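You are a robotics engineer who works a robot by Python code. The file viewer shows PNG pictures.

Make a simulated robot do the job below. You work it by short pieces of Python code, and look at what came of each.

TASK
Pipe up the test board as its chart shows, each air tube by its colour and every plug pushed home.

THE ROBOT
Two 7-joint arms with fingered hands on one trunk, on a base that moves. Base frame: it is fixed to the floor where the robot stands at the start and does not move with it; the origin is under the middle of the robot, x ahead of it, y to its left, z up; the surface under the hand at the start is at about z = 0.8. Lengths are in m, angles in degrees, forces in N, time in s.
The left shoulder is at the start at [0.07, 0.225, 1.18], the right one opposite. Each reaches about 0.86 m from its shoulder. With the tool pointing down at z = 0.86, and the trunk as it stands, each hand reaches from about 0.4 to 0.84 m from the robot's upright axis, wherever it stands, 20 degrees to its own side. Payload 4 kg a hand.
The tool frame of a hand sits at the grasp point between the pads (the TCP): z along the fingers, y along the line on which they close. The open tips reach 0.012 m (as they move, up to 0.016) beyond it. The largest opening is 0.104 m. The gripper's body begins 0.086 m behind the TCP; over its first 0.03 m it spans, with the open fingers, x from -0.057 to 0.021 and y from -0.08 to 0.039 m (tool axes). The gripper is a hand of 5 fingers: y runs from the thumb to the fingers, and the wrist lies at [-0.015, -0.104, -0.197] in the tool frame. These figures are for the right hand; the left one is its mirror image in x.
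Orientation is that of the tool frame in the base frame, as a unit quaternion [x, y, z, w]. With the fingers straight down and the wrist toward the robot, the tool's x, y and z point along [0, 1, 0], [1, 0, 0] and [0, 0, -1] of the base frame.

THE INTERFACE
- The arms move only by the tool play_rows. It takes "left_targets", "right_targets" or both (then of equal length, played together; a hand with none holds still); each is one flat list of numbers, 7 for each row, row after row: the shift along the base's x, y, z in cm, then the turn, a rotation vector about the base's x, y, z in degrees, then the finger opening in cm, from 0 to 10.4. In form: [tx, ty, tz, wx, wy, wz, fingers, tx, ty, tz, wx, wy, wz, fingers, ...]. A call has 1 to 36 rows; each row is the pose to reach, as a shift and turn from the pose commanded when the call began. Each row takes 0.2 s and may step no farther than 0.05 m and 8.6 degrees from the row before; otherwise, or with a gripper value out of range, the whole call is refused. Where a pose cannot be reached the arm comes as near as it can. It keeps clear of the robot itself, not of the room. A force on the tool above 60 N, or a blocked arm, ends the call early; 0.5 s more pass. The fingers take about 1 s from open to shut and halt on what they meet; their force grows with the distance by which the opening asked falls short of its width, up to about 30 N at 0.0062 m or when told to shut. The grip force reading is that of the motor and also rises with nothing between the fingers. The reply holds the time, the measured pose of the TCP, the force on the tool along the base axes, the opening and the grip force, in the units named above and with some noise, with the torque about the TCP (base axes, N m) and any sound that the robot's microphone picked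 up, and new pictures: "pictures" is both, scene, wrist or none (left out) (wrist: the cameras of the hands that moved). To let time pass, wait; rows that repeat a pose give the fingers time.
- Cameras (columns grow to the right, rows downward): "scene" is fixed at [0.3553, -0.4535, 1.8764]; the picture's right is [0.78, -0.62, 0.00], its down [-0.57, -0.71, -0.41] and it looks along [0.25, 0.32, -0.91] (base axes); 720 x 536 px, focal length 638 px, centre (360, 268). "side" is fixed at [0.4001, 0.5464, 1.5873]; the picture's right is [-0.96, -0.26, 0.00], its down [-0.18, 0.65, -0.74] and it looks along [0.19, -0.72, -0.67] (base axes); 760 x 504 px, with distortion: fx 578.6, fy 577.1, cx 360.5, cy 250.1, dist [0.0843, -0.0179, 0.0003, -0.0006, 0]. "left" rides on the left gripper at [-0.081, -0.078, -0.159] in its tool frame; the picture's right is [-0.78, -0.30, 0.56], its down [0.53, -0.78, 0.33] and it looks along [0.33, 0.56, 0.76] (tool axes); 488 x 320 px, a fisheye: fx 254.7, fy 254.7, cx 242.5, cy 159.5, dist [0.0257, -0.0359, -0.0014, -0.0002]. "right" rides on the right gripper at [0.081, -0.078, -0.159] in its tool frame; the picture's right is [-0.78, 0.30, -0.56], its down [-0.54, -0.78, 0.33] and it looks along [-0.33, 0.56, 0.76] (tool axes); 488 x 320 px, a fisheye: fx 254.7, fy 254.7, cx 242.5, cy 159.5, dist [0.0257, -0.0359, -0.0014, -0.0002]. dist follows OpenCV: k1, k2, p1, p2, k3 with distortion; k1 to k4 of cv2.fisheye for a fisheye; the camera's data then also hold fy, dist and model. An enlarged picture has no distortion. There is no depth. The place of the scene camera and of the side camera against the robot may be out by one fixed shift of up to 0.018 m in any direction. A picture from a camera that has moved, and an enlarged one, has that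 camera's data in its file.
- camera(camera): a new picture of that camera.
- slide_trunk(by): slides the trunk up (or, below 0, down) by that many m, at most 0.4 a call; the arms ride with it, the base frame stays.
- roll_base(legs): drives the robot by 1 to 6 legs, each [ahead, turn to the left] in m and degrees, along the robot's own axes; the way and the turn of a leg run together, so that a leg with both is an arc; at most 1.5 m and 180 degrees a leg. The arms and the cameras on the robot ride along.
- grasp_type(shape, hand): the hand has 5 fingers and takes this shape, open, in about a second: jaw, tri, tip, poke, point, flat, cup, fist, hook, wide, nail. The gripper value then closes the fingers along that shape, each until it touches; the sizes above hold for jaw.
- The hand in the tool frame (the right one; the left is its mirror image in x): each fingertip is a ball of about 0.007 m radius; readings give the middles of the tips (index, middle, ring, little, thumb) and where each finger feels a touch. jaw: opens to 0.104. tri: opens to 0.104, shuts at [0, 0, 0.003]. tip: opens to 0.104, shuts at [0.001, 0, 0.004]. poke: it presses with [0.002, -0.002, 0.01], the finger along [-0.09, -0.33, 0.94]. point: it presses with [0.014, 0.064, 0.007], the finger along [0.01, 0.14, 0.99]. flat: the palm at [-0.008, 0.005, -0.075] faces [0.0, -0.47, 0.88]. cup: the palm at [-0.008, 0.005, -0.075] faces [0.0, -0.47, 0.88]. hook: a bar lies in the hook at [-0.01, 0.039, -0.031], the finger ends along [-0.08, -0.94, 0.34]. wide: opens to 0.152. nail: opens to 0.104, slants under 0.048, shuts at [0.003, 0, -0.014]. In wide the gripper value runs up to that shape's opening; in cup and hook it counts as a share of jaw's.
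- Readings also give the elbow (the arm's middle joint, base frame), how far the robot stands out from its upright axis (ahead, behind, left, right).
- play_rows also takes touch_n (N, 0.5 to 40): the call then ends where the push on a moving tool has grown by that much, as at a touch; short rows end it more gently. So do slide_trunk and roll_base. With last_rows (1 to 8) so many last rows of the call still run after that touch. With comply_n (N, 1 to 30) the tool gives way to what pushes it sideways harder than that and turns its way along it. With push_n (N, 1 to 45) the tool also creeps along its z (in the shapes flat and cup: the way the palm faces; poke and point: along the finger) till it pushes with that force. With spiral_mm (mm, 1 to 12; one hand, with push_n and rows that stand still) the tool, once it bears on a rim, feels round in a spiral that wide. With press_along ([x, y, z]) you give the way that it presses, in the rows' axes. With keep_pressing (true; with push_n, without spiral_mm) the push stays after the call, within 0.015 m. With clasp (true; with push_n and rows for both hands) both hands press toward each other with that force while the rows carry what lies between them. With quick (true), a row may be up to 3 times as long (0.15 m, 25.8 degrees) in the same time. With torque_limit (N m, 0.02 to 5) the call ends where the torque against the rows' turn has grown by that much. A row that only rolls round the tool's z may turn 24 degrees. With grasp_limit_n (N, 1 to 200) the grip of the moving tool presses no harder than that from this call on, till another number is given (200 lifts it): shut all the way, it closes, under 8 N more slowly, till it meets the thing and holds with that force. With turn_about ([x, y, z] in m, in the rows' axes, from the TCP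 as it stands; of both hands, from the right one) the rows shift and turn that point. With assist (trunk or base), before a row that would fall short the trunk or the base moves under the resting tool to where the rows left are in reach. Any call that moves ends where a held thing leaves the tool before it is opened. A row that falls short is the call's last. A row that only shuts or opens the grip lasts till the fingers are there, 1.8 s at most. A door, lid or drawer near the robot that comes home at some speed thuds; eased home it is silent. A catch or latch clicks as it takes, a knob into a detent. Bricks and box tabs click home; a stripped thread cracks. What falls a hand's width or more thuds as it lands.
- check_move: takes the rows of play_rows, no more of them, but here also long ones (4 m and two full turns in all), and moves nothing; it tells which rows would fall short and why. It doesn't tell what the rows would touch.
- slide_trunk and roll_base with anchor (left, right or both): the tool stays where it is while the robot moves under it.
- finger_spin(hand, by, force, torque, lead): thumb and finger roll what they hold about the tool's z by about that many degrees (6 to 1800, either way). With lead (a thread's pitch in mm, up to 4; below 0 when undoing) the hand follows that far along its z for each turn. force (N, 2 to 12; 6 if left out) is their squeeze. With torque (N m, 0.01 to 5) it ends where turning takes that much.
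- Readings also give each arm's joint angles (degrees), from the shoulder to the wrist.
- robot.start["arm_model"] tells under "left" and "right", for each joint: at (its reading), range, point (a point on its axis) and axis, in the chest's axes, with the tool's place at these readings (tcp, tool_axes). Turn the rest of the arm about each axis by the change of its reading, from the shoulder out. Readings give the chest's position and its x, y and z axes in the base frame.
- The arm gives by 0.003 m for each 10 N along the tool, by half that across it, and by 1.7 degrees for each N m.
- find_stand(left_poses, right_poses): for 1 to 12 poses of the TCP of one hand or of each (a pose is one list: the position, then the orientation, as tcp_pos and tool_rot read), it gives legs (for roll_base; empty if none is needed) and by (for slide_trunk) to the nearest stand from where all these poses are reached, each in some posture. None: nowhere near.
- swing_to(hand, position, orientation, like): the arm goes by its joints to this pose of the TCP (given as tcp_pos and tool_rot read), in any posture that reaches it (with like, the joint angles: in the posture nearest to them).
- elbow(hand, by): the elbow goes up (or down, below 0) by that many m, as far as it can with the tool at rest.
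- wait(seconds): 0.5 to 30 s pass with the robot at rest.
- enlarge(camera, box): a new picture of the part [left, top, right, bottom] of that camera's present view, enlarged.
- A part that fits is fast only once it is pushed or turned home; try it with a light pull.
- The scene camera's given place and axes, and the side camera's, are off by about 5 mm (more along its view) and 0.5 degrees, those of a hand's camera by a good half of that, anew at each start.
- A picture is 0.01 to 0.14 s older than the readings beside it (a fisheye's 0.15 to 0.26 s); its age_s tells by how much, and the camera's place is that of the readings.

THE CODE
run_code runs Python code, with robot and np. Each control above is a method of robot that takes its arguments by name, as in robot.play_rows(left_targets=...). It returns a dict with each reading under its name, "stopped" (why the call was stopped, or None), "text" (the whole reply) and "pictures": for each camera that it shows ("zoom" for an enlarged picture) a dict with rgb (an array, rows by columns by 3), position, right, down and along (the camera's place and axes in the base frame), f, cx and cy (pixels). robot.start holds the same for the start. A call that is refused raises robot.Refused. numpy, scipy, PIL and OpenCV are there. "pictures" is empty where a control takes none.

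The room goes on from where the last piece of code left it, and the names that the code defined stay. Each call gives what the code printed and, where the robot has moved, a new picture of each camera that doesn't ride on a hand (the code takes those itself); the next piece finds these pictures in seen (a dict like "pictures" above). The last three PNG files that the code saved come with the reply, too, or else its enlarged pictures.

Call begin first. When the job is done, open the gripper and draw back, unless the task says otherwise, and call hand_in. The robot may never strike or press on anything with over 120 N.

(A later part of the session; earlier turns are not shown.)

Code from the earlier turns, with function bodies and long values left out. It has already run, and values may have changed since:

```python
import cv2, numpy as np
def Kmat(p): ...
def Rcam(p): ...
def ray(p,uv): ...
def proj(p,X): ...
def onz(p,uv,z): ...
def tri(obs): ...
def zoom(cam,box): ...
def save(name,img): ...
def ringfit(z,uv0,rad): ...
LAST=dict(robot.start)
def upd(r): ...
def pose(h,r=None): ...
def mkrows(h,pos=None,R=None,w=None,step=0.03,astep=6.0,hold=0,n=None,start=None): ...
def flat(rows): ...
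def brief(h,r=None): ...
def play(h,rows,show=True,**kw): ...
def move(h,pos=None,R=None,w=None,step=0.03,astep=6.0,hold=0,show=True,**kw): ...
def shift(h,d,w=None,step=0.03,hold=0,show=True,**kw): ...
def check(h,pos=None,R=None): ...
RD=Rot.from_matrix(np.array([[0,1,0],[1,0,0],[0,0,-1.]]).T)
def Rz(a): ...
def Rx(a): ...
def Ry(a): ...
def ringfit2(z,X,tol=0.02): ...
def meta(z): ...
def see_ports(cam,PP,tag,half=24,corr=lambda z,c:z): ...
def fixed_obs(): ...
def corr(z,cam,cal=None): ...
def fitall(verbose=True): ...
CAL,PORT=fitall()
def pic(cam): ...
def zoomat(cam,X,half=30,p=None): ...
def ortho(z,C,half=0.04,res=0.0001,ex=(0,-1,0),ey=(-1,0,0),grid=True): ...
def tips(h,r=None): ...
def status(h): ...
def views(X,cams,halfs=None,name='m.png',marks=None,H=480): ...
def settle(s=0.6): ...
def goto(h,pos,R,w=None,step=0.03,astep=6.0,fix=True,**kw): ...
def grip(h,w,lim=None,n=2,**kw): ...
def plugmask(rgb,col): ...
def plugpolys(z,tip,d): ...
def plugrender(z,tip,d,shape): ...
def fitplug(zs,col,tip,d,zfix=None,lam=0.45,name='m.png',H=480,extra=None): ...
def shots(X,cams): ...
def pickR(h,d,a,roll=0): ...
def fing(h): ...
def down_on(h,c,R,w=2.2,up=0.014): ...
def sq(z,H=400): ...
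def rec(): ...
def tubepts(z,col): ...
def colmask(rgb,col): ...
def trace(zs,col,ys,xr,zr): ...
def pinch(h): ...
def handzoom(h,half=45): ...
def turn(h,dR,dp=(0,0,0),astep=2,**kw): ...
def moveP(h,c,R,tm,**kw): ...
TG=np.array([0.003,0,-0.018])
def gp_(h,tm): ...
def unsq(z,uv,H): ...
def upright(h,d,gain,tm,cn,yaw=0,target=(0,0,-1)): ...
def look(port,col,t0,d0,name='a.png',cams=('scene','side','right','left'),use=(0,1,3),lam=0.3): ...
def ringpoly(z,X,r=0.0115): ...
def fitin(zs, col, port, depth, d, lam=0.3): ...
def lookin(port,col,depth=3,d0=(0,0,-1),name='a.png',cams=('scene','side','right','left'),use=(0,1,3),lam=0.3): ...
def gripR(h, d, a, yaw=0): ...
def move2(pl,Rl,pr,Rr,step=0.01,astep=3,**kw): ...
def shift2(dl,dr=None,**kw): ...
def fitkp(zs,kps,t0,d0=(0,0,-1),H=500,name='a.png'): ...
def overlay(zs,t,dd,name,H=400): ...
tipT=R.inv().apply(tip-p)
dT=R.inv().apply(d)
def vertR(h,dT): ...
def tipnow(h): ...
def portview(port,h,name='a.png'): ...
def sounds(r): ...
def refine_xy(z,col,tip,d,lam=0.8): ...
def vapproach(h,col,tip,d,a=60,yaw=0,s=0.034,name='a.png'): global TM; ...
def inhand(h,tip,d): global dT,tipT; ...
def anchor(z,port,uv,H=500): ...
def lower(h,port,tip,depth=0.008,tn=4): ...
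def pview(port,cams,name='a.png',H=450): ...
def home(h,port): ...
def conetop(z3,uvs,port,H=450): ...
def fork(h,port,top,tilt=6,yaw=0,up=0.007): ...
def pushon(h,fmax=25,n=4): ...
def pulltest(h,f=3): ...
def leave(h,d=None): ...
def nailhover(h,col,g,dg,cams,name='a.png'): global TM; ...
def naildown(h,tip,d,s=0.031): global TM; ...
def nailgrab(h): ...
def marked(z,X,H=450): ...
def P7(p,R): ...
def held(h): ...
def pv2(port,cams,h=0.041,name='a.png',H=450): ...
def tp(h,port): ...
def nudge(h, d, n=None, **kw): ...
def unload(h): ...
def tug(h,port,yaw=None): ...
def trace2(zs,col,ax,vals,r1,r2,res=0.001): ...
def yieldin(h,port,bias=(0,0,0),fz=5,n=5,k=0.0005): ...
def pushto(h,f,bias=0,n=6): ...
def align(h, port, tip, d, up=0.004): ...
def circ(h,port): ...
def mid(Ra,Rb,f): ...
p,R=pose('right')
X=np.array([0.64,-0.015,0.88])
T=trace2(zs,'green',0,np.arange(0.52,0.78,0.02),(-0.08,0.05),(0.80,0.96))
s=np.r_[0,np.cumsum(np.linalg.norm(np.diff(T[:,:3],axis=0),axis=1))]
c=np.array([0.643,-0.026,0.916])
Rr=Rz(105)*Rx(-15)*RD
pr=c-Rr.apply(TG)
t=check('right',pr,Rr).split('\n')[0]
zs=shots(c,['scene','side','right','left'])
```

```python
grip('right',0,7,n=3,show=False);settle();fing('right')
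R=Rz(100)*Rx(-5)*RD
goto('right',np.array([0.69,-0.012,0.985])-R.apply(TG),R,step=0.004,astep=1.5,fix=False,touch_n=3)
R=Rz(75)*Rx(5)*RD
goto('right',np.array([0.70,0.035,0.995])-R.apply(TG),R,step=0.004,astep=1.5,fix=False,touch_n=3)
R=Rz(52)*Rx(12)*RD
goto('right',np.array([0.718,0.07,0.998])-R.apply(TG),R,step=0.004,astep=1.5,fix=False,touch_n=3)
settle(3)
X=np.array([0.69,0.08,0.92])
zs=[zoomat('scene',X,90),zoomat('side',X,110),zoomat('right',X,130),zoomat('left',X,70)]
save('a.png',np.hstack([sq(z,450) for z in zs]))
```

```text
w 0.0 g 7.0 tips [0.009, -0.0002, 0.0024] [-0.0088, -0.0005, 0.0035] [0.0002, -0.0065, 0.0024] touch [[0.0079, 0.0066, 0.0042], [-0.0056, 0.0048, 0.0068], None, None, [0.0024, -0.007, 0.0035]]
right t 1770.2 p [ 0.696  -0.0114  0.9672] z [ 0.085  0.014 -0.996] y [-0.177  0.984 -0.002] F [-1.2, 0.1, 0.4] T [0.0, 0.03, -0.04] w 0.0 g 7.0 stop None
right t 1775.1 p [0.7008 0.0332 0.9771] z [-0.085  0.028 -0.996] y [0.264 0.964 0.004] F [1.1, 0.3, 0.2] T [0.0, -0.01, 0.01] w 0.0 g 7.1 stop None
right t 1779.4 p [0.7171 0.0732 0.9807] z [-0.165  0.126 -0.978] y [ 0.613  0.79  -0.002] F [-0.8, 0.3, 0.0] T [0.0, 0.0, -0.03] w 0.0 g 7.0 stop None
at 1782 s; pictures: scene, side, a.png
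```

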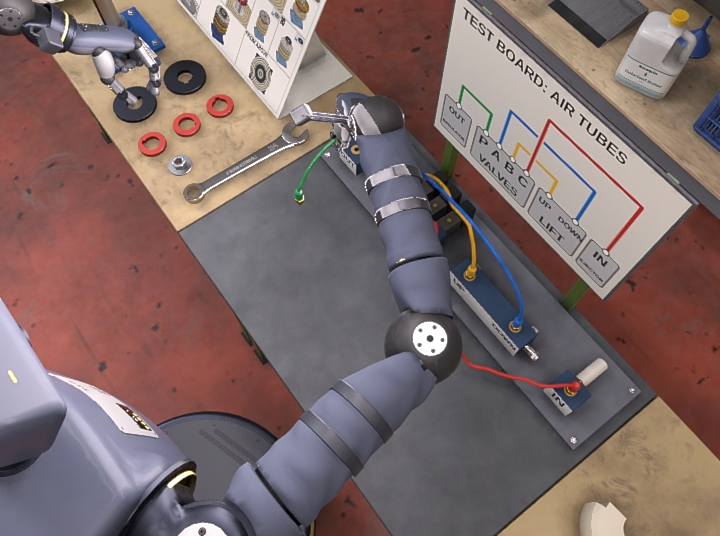

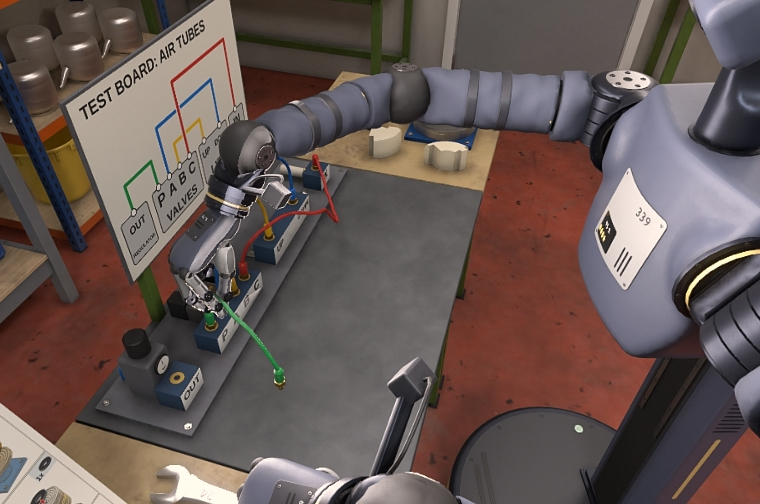

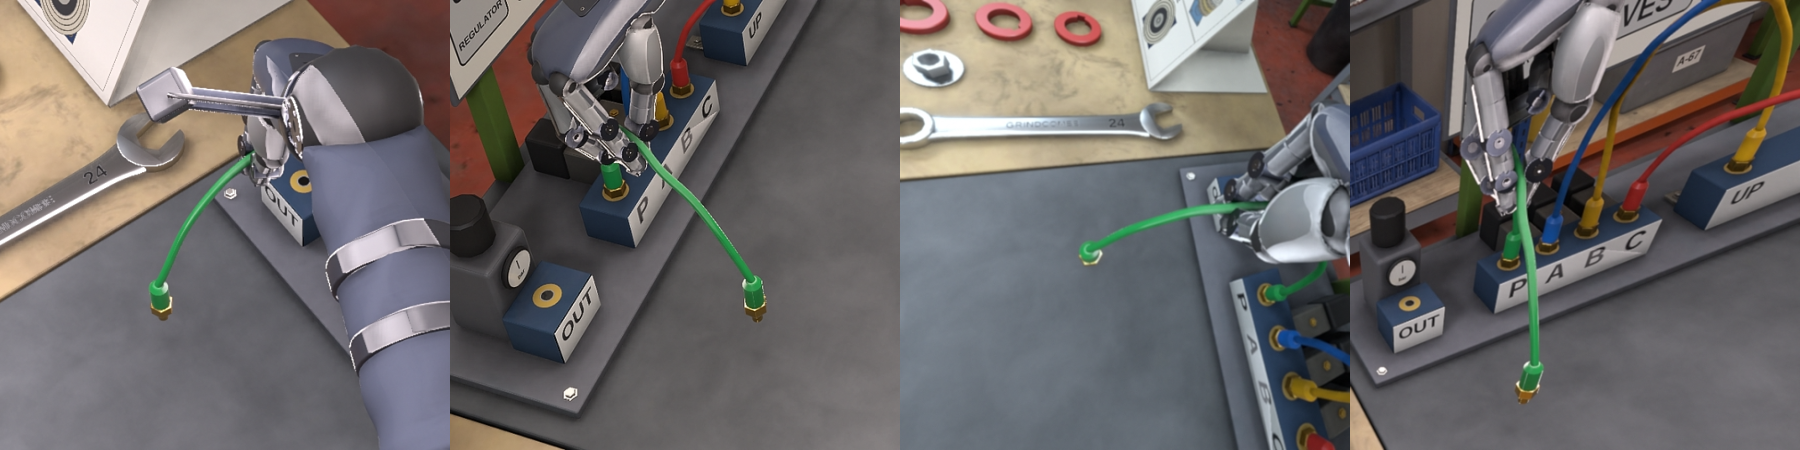

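```python
C,e=tri([(zs[0],unsq(zs[0],(161,285),450)),(zs[1],unsq(zs[1],(303,281),450)),(zs[2],unsq(zs[2],(189,250),450)),(zs[3],unsq(zs[3],(183,365),450))]);print(C,e)
settle(6)
zs=[zoomat('scene',C-[0,0,0.02],28),zoomat('side',C-[0,0,0.02],32),zoomat('right',C-[0,0,0.02],35),zoomat('left',C-[0,0,0.02],30)]
tip,d=fitplug(zs,'green',C+[0,0.0,-0.047],[0,0,-1],name='a.png',H=450)
for yaw in (60,70,80,90):
    print(yaw,check('left',tip-d*0.034,gripR('left',d,70,yaw)).split('\n')[0][:200])
for yaw in (80,90,100):
    print(yaw,check('left',PORT['OUT']+[0,0,0.03],gripR('left',np.array([0,0,-1.]),78,yaw)).split('\n')[0][:200])
```

```text
[0.6324 0.0885 0.8882] [2.9, 1.6, 1.6, 0.8]
plug tip [0.6305 0.09   0.845 ] dir [-0.054  0.028 -0.998] score 380
60 every row is in reach
70 every row is in reach
80 every row is in reach
90 every row is in reach
80 left hand would fall short: row 10, 11 (row 10: the arm would meet the other arm; short by 0.02 m and 4.0 degrees; the last pose is in reach with the trunk moved by -0.15 m; with assist the robot look
90 left hand would fall short: row 11, 12 (row 11: the arm would meet the other arm; short by 0.033 m and 8.0 degrees; no clear posture reaches the last pose from here; it does with the base 0.1 m ahead 
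100 left hand would fall short: row 11, 12, 13 (row 11: the arm would meet the other arm; short by 0.015 m and 4.0 degrees; no clear posture reaches the last pose from here; it does with the base 0.1 m ah
at 1788 s; pictures: scene, side, a.png
```

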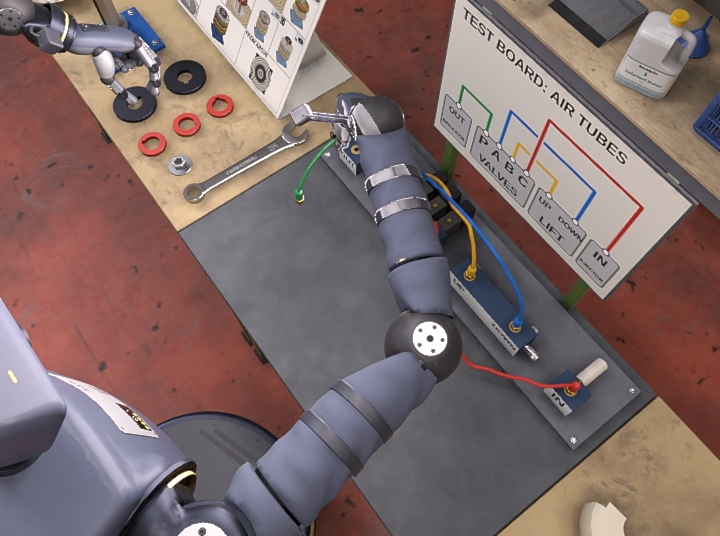

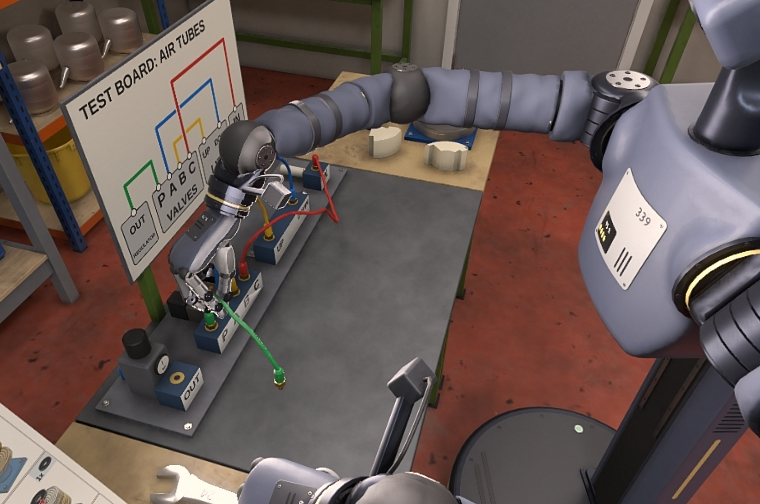

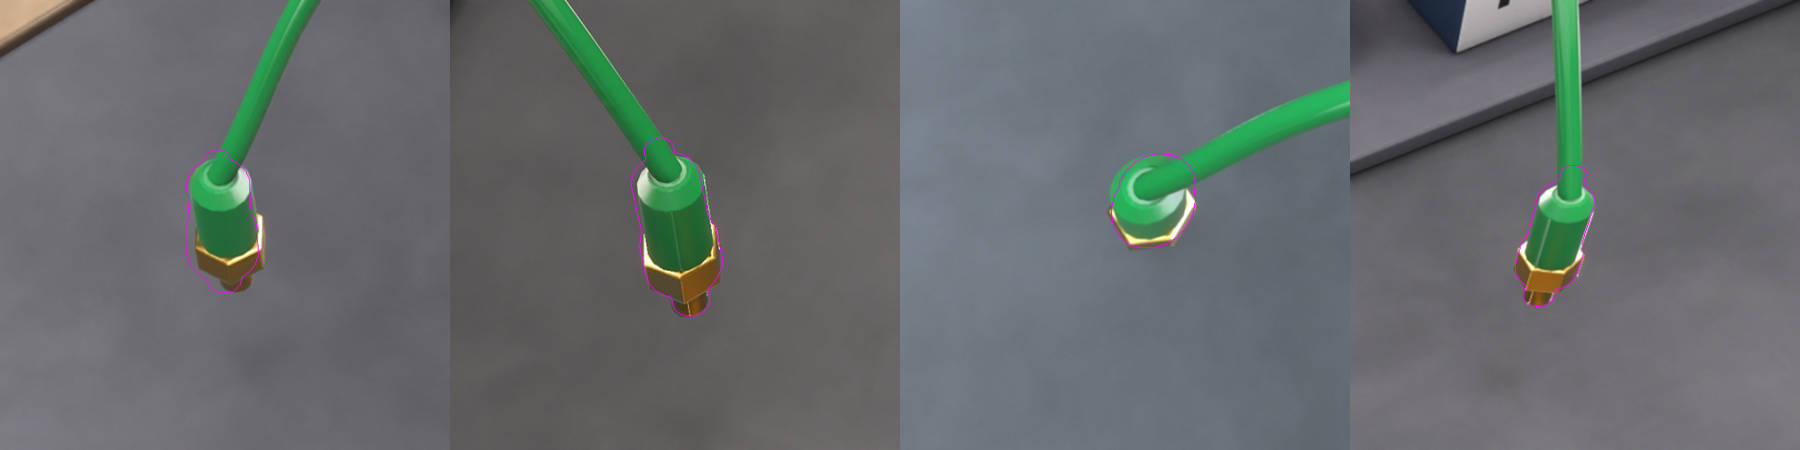

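```python
Rg=gripR('left',d,70,75)
goto('left',np.array([0.52,0.14,0.96]),Rg,w=3.0,step=0.015,astep=4,fix=False)
t3=vapproach('left','green',tip,d,a=70,yaw=75)
print(t3);settle(5)
zs=[zoomat('side',pinch('left')-[0,0,0.01],30),zoomat('left',pinch('left'),45),zoomat('right',pinch('left'),40),zoomat('scene',pinch('left')-[0,0,0.01],28)]
save('b.png',np.hstack([marked(z,pinch('left'),500) for z in zs]))
```

```text
left t 1793.4 p [0.5176 0.1391 0.9604] z [ 0.278 -0.059 -0.959] y [0.258 0.966 0.016] F [0.2, -0.6, 0.2] T [-0.01, -0.01, -0.01] w 0.0257 g 0.2 stop None
every row is in reach
left t 1796.1 p [0.5946 0.1011 0.8841] z [ 0.285 -0.061 -0.957] y [0.256 0.966 0.014] F [-0.5, -0.5, 0.3] T [-0.02, 0.0, -0.02] w 0.0257 g 0.1 stop None
left t 1799.2 p [0.6247 0.0904 0.8823] z [ 0.277 -0.064 -0.959] y [0.257 0.966 0.009] F [0.1, 0.4, -0.5] T [-0.03, -0.03, 0.02] w 0.0257 g 0.0 stop None
  hand-camera shift mm [ 0.4 -1.2]
  hand-camera shift mm [0.8 0.8]
  left over mm [ 1.3 -0.6  0.1]
[0.6316 0.0896 0.845 ]
at 1808 s; pictures: scene, side, a.png, b.png
```

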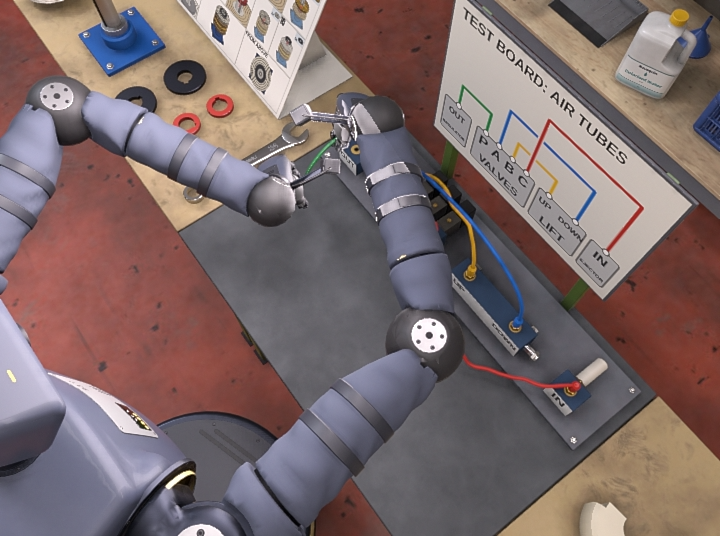

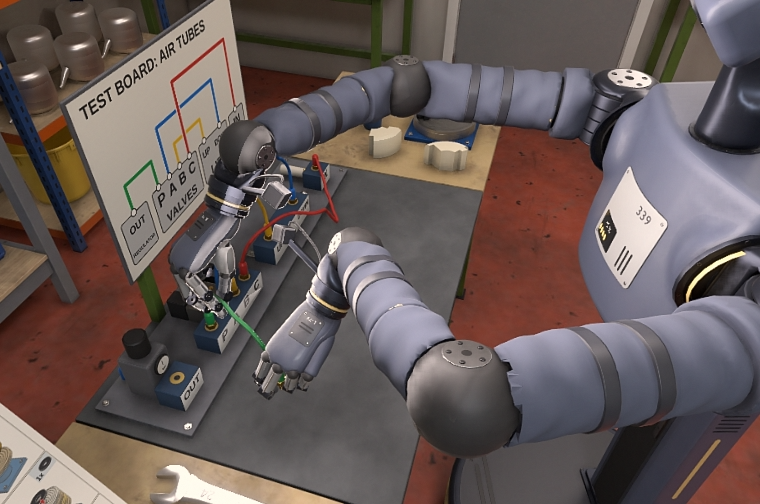

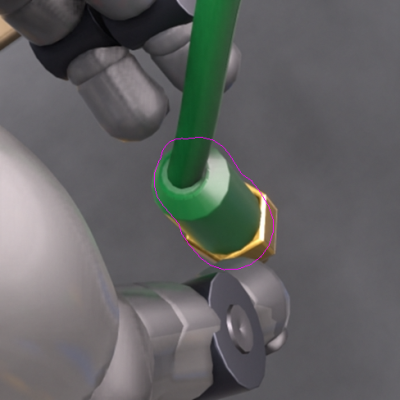

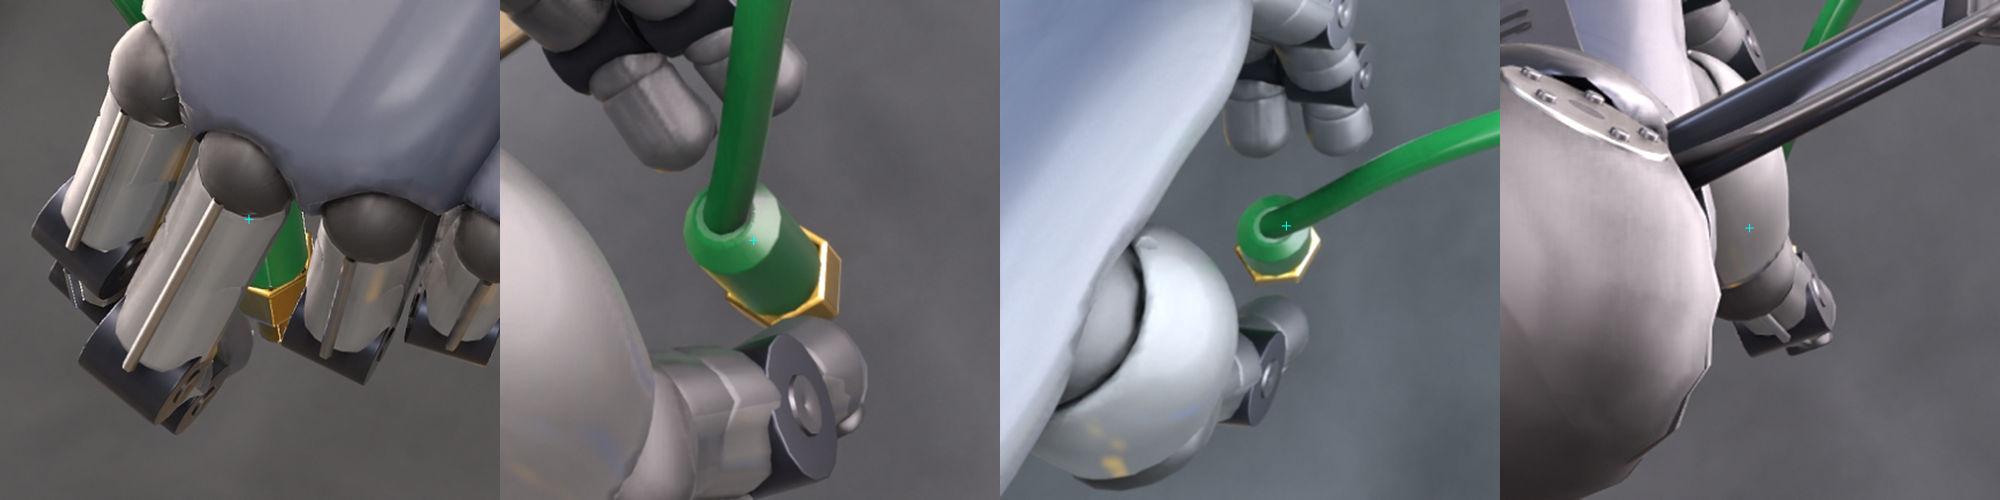

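```python
tip,d=fitkp(zs[:3],[(0,0,(272,333)),(1,47,(226,220)),(1,22,(273,275)),(2,47,(273,224)),(2,22,(278,246))],t3,d)
p,R=pose('left');q=R.inv().apply(tip-d*0.034-pinch('left'));print('plug body in tool, mm',q*1000,R.inv().apply(d));fing('left')
```

```text
tip [0.6319 0.0882 0.8424] dir [ 0.01   0.013 -1.   ] res [ 0.6 -0.2 -0.7  1.   0.1  0.3  0.6 -0.1  0.7 -1.1]
plug body in tool, mm [ 1.5945 -1.4585  0.6535] [0.2787 0.0055 0.9604]
  w 0.0257 g 0.0 tips [-0.0093, 0.0223, 0.0054] [0.0076, 0.0216, 0.0041] [0.0004, -0.0219, 0.0028] touch [[-0.0065, 0.003, 0.0037], [0.006, 0.0022, 0.0048], None, None, [0.0003, -0.0115, 0.0025]]
at 1808 s; pictures: a.png
```

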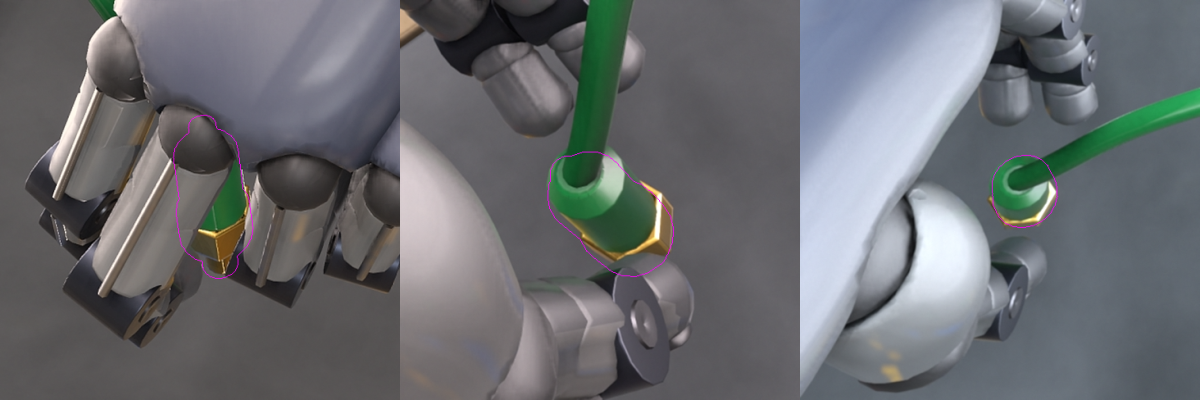

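```python
p,R=pose('left');tgt=p+R.apply([0.0014,-0.0055,0.0007])
goto('left',tgt,R,step=0.002);print(R.inv().apply(pose('left')[0]-p)*1000);settle(2)
grip('left',0,5,n=3,show=False);settle();fing('left')
t=np.array(LAST['left_fingertips'])
if abs(t[0,1]-t[1,1])<0.0035:
    grip('left',0,12,n=3,show=False);settle(2);fing('left')
zs=[zoomat('side',pinch('left')-[0,0,0.01],30),zoomat('left',pinch('left'),45),zoomat('right',pinch('left'),40),zoomat('scene',pinch('left')-[0,0,0.01],28)]
save('b.png',np.hstack([marked(z,pinch('left'),500) for z in zs]))
```

```text
left t 1811.1 p [0.6299 0.0856 0.8795] z [ 0.275 -0.066 -0.959] y [0.258 0.966 0.007] F [-0.3, 0.8, -0.5] T [0.03, -0.02, -0.03] w 0.0257 g 0.1 stop None
[ 1.7764 -4.4486  0.6812]
  w 0.0082 g 4.9 tips [-0.0096, 0.0094, 0.0035] [0.0084, 0.0123, 0.0049] [0.0, -0.0126, 0.0037] touch [[-0.005, 0.0053, 0.0034], [0.0083, 0.0071, 0.0038], None, None, [0.0016, -0.0071, 0.0029]]
  w 0.0084 g 12.0 tips [-0.0089, 0.0086, 0.0037] [0.007, 0.0119, 0.004] [0.0, -0.0115, 0.0032] touch [[-0.0044, 0.005, 0.0028], [0.0077, 0.0069, 0.0048], None, None, [0.001, -0.0063, 0.0022]]
at 1818 s; pictures: scene, side, b.png
```

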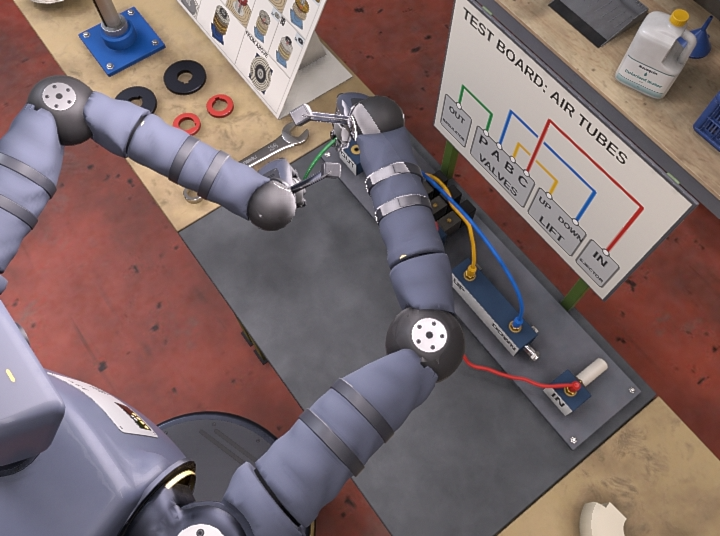

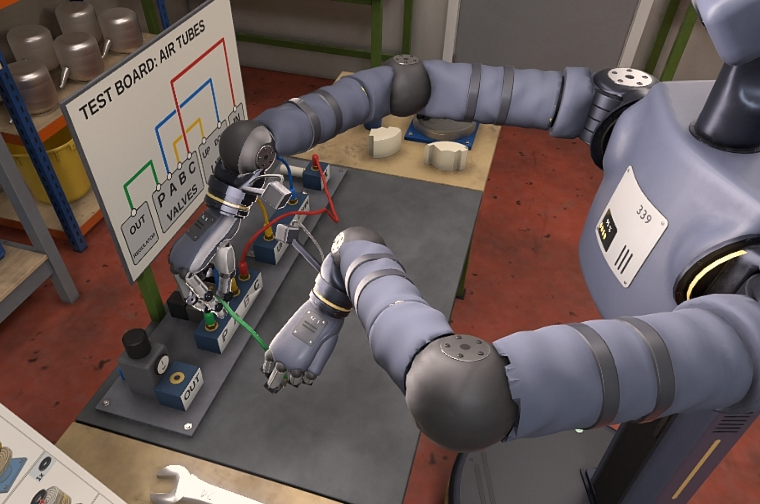

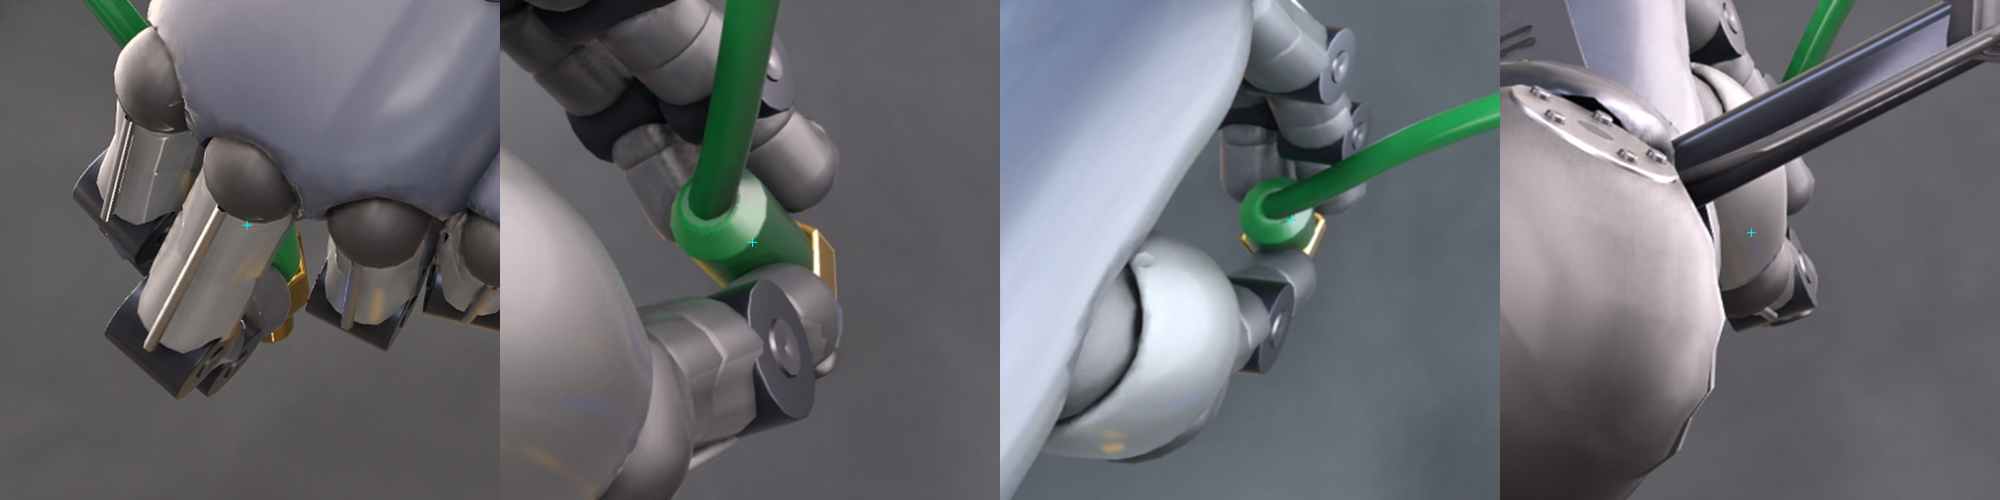

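```python
grip('left',3.0,200,n=3,show=False);settle(1)
p,R=pose('left');tgt=p+R.apply([0.0016,-0.001,0.0003])
goto('left',tgt,R,step=0.002);print(R.inv().apply(pose('left')[0]-p)*1000);settle(10)
grip('left',0,5,n=3,show=False);settle();fing('left')
t=np.array(LAST['left_fingertips'])
if abs(t[0,1]-t[1,1])<0.0035:
    grip('left',0,12,n=3,show=False);settle(2);fing('left');settle(3);fing('left')
zs=[zoomat('side',pinch('left')-[0,0,0.01],30),zoomat('left',pinch('left'),45),zoomat('right',pinch('left'),40),zoomat('scene',pinch('left')-[0,0,0.01],28)]
save('b.png',np.hstack([marked(z,pinch('left'),500) for z in zs]))
```

```text
left t 1823.1 p [0.628  0.0855 0.8779] z [ 0.275 -0.066 -0.959] y [0.258 0.966 0.007] F [0.3, -0.5, 0.7] T [0.01, -0.01, -0.02] w 0.0287 g 0.1 stop None
[ 2.1874 -0.5974  1.019 ]
  w 0.0042 g 3.8 tips [-0.0097, 0.0091, 0.0043] [0.009, 0.0073, 0.0029] [0.0012, -0.0144, 0.0036] touch [[-0.0075, 0.0042, 0.0045], [0.0048, 0.0018, 0.0037], None, None, [-0.0005, -0.0099, 0.0036]]
  w 0.0035 g 10.9 tips [-0.0097, 0.0076, 0.0053] [0.0089, 0.0058, 0.0029] [0.0009, -0.0135, 0.0025] touch [[-0.0074, 0.0054, 0.0048], [0.0048, 0.0018, 0.0041], None, None, [-0.0013, -0.0089, 0.0043]]
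  w 0.003 g 11.0 tips [-0.0086, 0.0095, 0.005] [0.0089, 0.0058, 0.0029] [0.0009, -0.0135, 0.0025] touch [[-0.0079, 0.0057, 0.0038], [0.005, 0.0017, 0.0049], None, None, [-0.001, -0.0089, 0.0036]]
at 1841 s; pictures: scene, side, b.png
```

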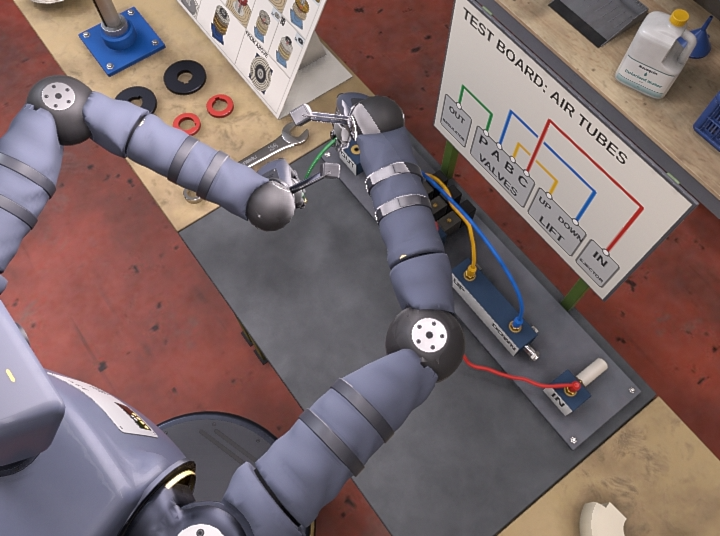

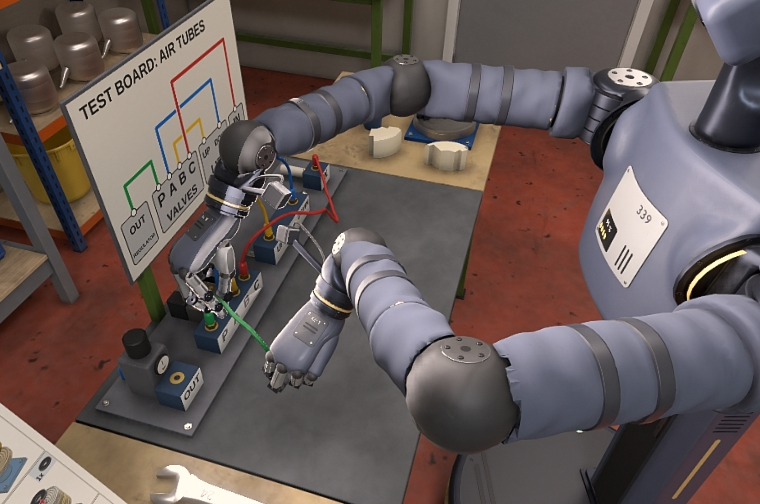

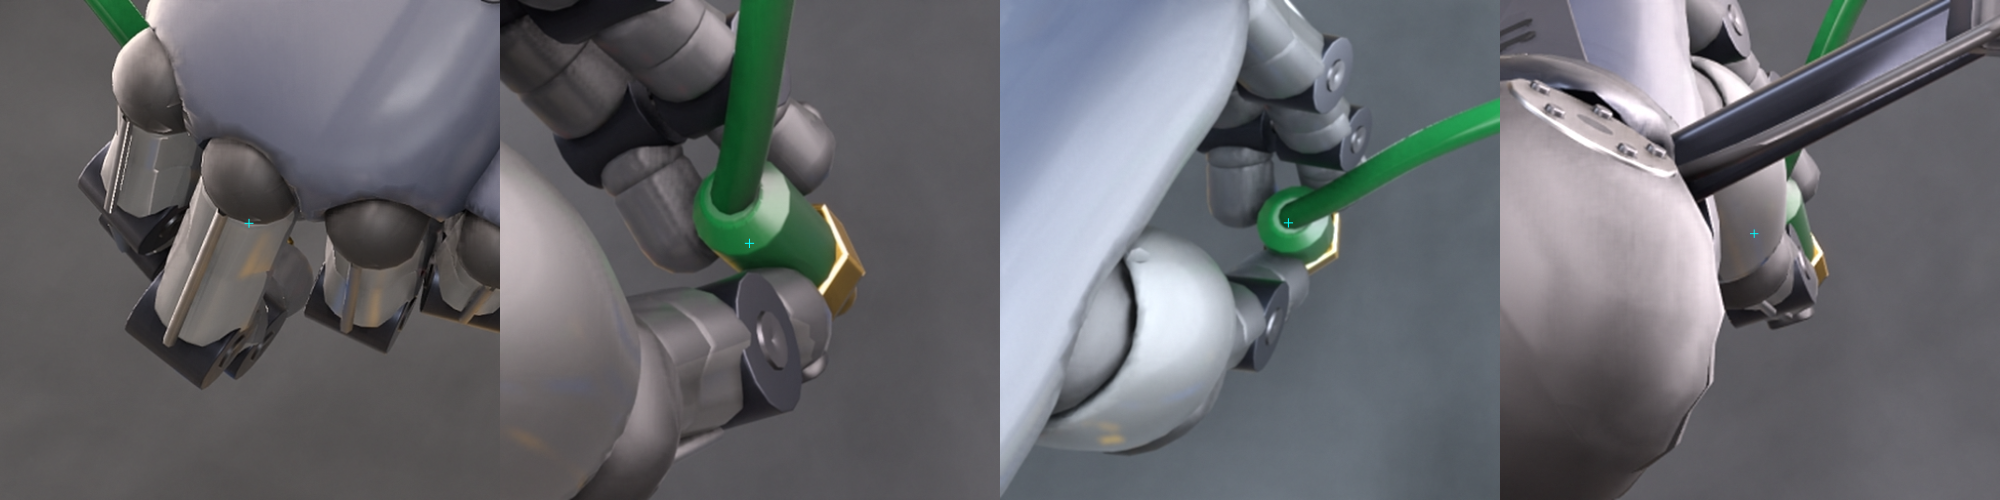

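```python
tip,d=fitkp(zs[1:],[(0,47,(237,195)),(0,22,(297,250)),(0,0,(336,294)),(1,47,(297,212)),(1,22,(306,233)),(2,47,(283,190))],tip,d)
inhand('left',tip,d);RI=vertR('left',dT);print(RI.apply([0,0,1]),RI.apply([0,1,0]))
for i in (0,1,4):
    q=tips('left')[i]-tip;print(i,round(-q@d*1000,1),((q-d*(q@d))*1000).round(1),round(np.linalg.norm(q-d*(q@d))*1000,1))
fing('left')
```

```text
tip [0.6332 0.0824 0.8457] dir [ 0.015  0.009 -1.   ] res [ 0.5  0.5 -0.3  0.6 -0.4 -0.1  1.8  1.1  1.1  0.1 -3.  -0.7]
in tool [ 0.0036 -0.0018  0.0325] [0.271 0.005 0.963]
[ 0.2606 -0.0744 -0.9626] [ 0.2575  0.9663 -0.005 ]
0 29.7 [ 7.1 10.   0.2] 12.3
1 27.0 [-10.7  10.9  -0.1] 15.2
4 29.7 [-8.3 -9.7 -0.2] 12.8
  w 0.003 g 11.0 tips [-0.0086, 0.0095, 0.005] [0.0089, 0.0058, 0.0029] [0.0009, -0.0135, 0.0025] touch [[-0.0079, 0.0057, 0.0038], [0.005, 0.0017, 0.0049], None, None, [-0.001, -0.0089, 0.0036]]
at 1841 s; pictures: a.png
```

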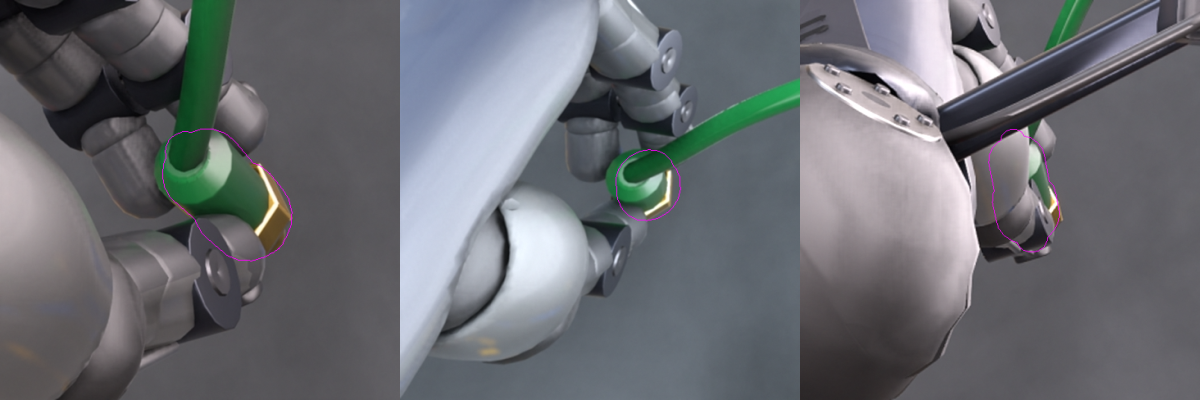

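```python
settle(3);fing('left')
grip('right',3.5,200,n=4,show=False);settle(1)
p,R=pose('right')
shift('right',-R.apply([0,0,0.06])+[-0.005,-0.005,0.01],step=0.008,show=False);fing('left')
goto('right',np.array([0.66,-0.16,1.10]),Rz(30)*Rx(15)*RD,step=0.015,astep=4,fix=False);fing('left')
for yaw in (80,90,100):
    print(yaw,check('left',PORT['OUT']+[0,0,0.03],gripR('left',np.array([0,0,-1.]),78,yaw)).split('\n')[0][:200])
X=np.array([0.72,0.06,0.92])
save('a.png',np.hstack([sq(zoomat('scene',X,90),550),sq(zoomat('side',X,110),550)]))
```

```text
w 0.0037 g 11.1 tips [-0.008, 0.0093, 0.0053] [0.0076, 0.0061, 0.0039] [0.0001, -0.0141, 0.0025] touch [[-0.0063, 0.0054, 0.0032], [0.0049, 0.003, 0.0059], None, None, [-0.0014, -0.0099, 0.0039]]
  w 0.0039 g 12.0 tips [-0.0098, 0.008, 0.0044] [0.0098, 0.005, 0.0032] [0.0014, -0.0149, 0.0029] touch [[-0.0075, 0.0035, 0.0038], [0.0052, 0.0023, 0.0042], None, None, [-0.0008, -0.0094, 0.0043]]
right t 1853.9 p [ 0.6607 -0.1611  1.1011] z [-0.133  0.229 -0.964] y [ 0.869  0.495 -0.002] F [-0.5, 0.2, 0.2] T [-0.02, 0.0, -0.01] w 0.0357 g 0.1 stop None
  w 0.0029 g 11.8 tips [-0.011, 0.0089, 0.0047] [0.0098, 0.005, 0.0032] [-0.0003, -0.0126, 0.0032] touch [[-0.009, 0.0051, 0.0044], [0.004, 0.0024, 0.0047], None, None, [-0.0019, -0.0076, 0.0046]]
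80 every row is in reach
90 left hand would fall short: row 4 (row 4: the arm is stretched; short by 0.005 m and 0.0 degrees; no clear posture reaches the last pose from here; it does with the base 0.1 m ahead and 0.0 to the lef
100 left hand would fall short: row 4 (row 4: the arm is stretched; short by 0.02 m and 3.0 degrees; no clear posture reaches the last pose from here; it does with the base 0.1 m ahead and 0.0 to the left
at 1854 s; pictures: scene, side, a.png
```

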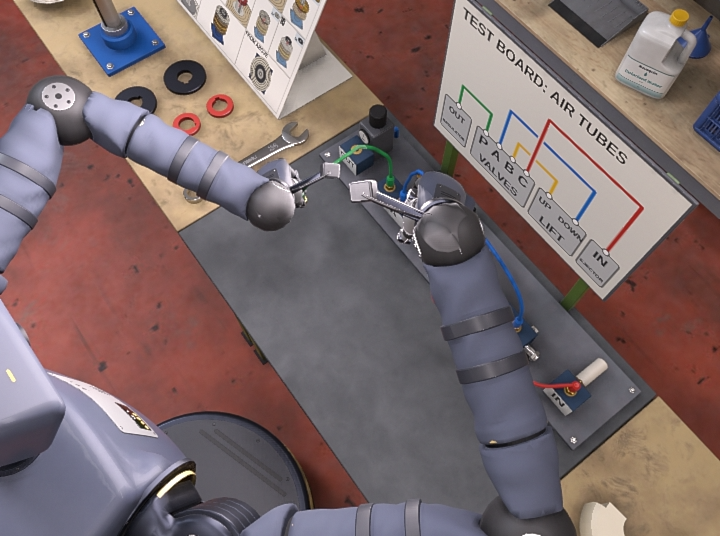

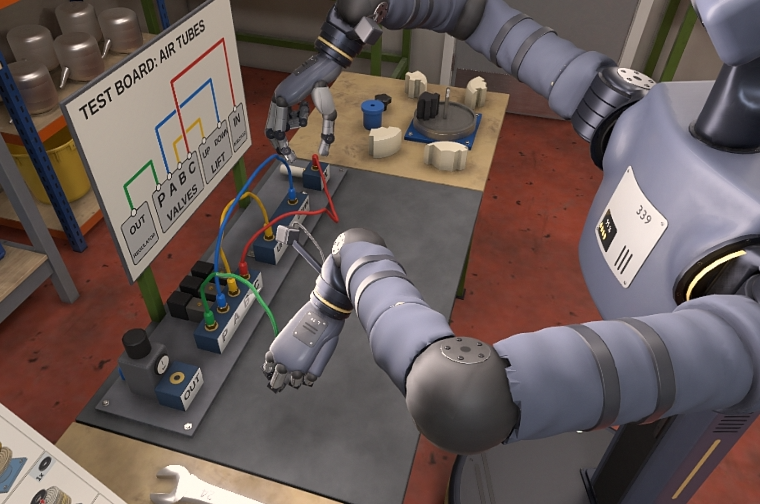

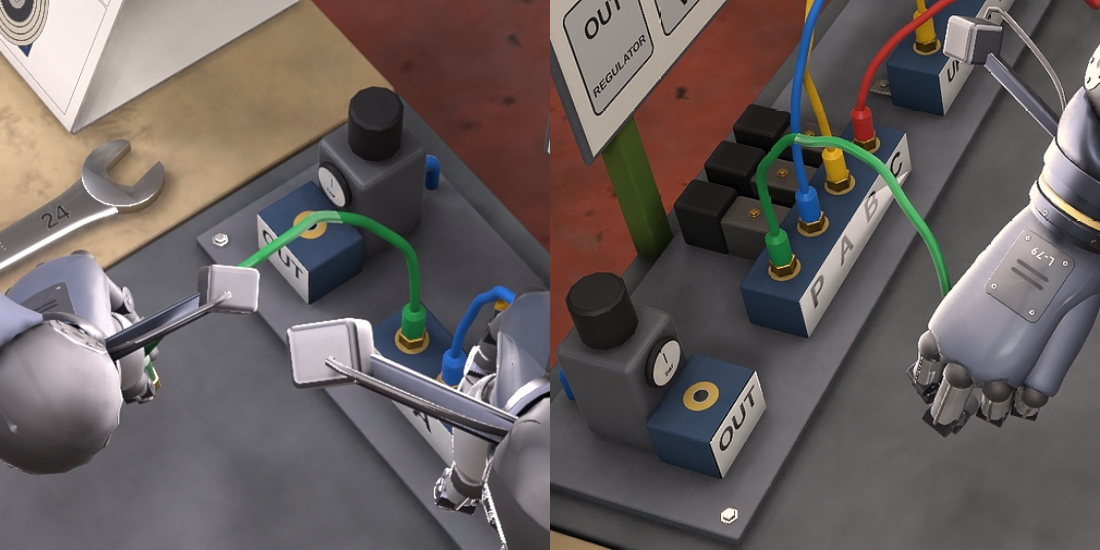

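```python
goto('right',np.array([0.58,-0.22,1.05]),Rz(10)*Rx(35)*RD,step=0.015,astep=4,fix=False)
r=upd(robot.roll_base(legs=[[0,-20]],anchor='both'));print(r['stopped']);settle();fing('left')
for yaw in (85,95,105):
    print(yaw,check('left',PORT['OUT']+[0,0,0.03],gripR('left',np.array([0,0,-1.]),80,yaw)).split('\n')[0][:200])
for tl in (60,70):
    print(tl,check('right',np.array([0.61,-0.10,0.895]),Rx(tl)*RD).split('\n')[0][:200])
zs=[pic('scene'),pic('side')]
for nm,a,b in [('chart LB',(434,124),(133,281)),('chart LT',(454,0),(62,103))]:
    if nm=='chart LB': print(nm,tri([(zs[0],a),(zs[1],b)]))
```

```text
right t 1856.6 p [ 0.5791 -0.219   1.0501] z [-0.102  0.566 -0.818] y [0.984 0.181 0.003] F [0.1, 0.0, 0.4] T [0.01, 0.0, 0.02] w 0.0357 g 0.1 stop None
None
  w 0.0026 g 11.4 tips [-0.0099, 0.008, 0.0048] [0.0085, 0.005, 0.0039] [0.0007, -0.0138, 0.0033] touch [[-0.0075, 0.0041, 0.0042], [0.0043, 0.0012, 0.0043], None, None, [-0.0011, -0.0089, 0.0037]]
85 every row is in reach
95 every row is in reach
105 every row is in reach
60 every row is in reach
70 every row is in reach
chart LB (array([0.8936, 0.0202, 0.9368]), [0.2, 0.2])
at 1861 s; pictures: scene, side
```

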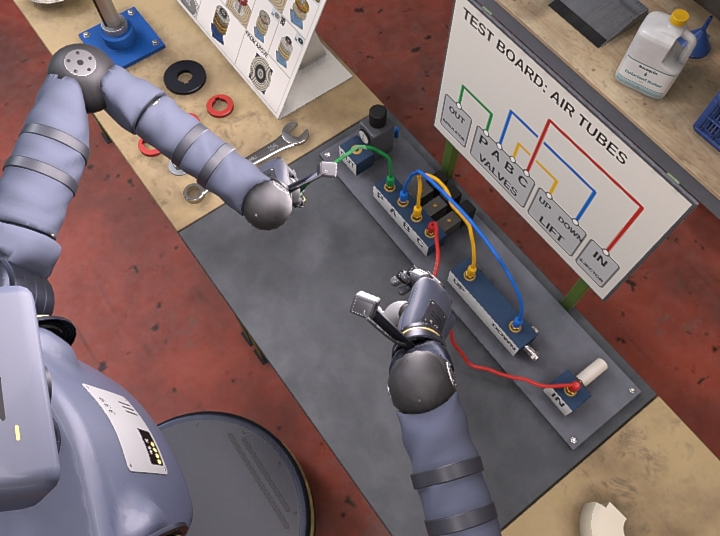

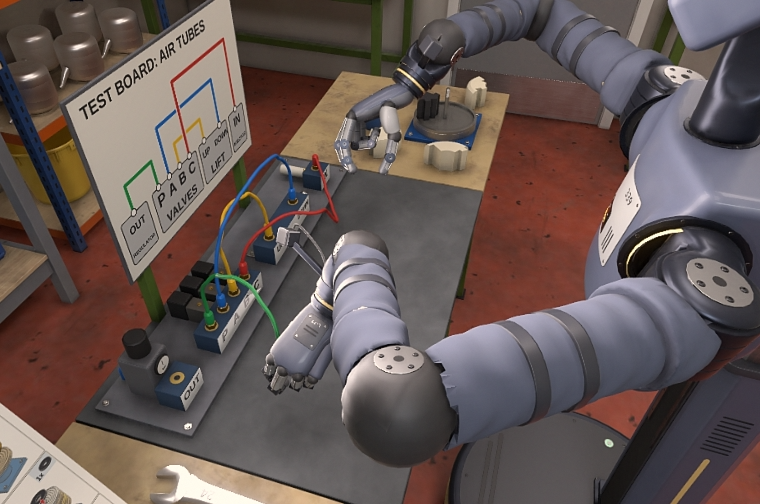

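```python
p,R=pose('left');RI=Rz(15)*vertR('left',dT)
goto('left',np.array([0.72,0.112,0.875])-RI.apply(tipT),RI,step=0.004,astep=1.5,fix=False,touch_n=3);fing('left')
goto('right',np.array([0.61,-0.14,0.96]),Rx(60)*RD,w=1.0,step=0.012,astep=4,fix=False)
goto('right',np.array([0.615,-0.085,0.895]),Rx(68)*RD,step=0.008,astep=3,fix=False,touch_n=4)
c=tipnow('left')+[0,0,0.022]
zs=[zoomat('side',c,30),zoomat('left',c,45),zoomat('right',c,28),zoomat('scene',c,28)]
save('b.png',np.hstack([marked(z,tipnow('left'),500) for z in zs]))
```

```text
left t 1866.7 p [0.7149 0.1165 0.9058] z [ 0.269 -0.004 -0.963] y [ 0.001  1.    -0.004] F [0.4, -0.8, -0.1] T [0.02, 0.05, -0.01] w 0.0 g 8.7 stop None
  w 0.0 g 8.7 tips [-0.011, 0.0077, 0.0054] [0.0087, 0.0059, 0.0031] [0.0021, -0.0133, 0.0028] touch [[-0.0093, 0.0043, 0.0051], [0.0041, 0.0031, 0.0083], None, None, [-0.0006, -0.0085, 0.0036]]
right t 1870.0 p [ 0.61   -0.1396  0.9614] z [-0.001  0.863 -0.505] y [1.    0.001 0.001] F [0.9, -0.2, -0.2] T [0.01, -0.04, -0.01] w 0.0081 g 0.0 stop None
right t 1874.5 p [ 0.6145 -0.0847  0.8931] z [-0.003  0.929 -0.37 ] y [1.    0.003 0.   ] F [0.0, 0.1, 0.6] T [0.03, -0.02, -0.02] w 0.0081 g 0.2 stop None
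at 1874 s; pictures: scene, side, b.png
```

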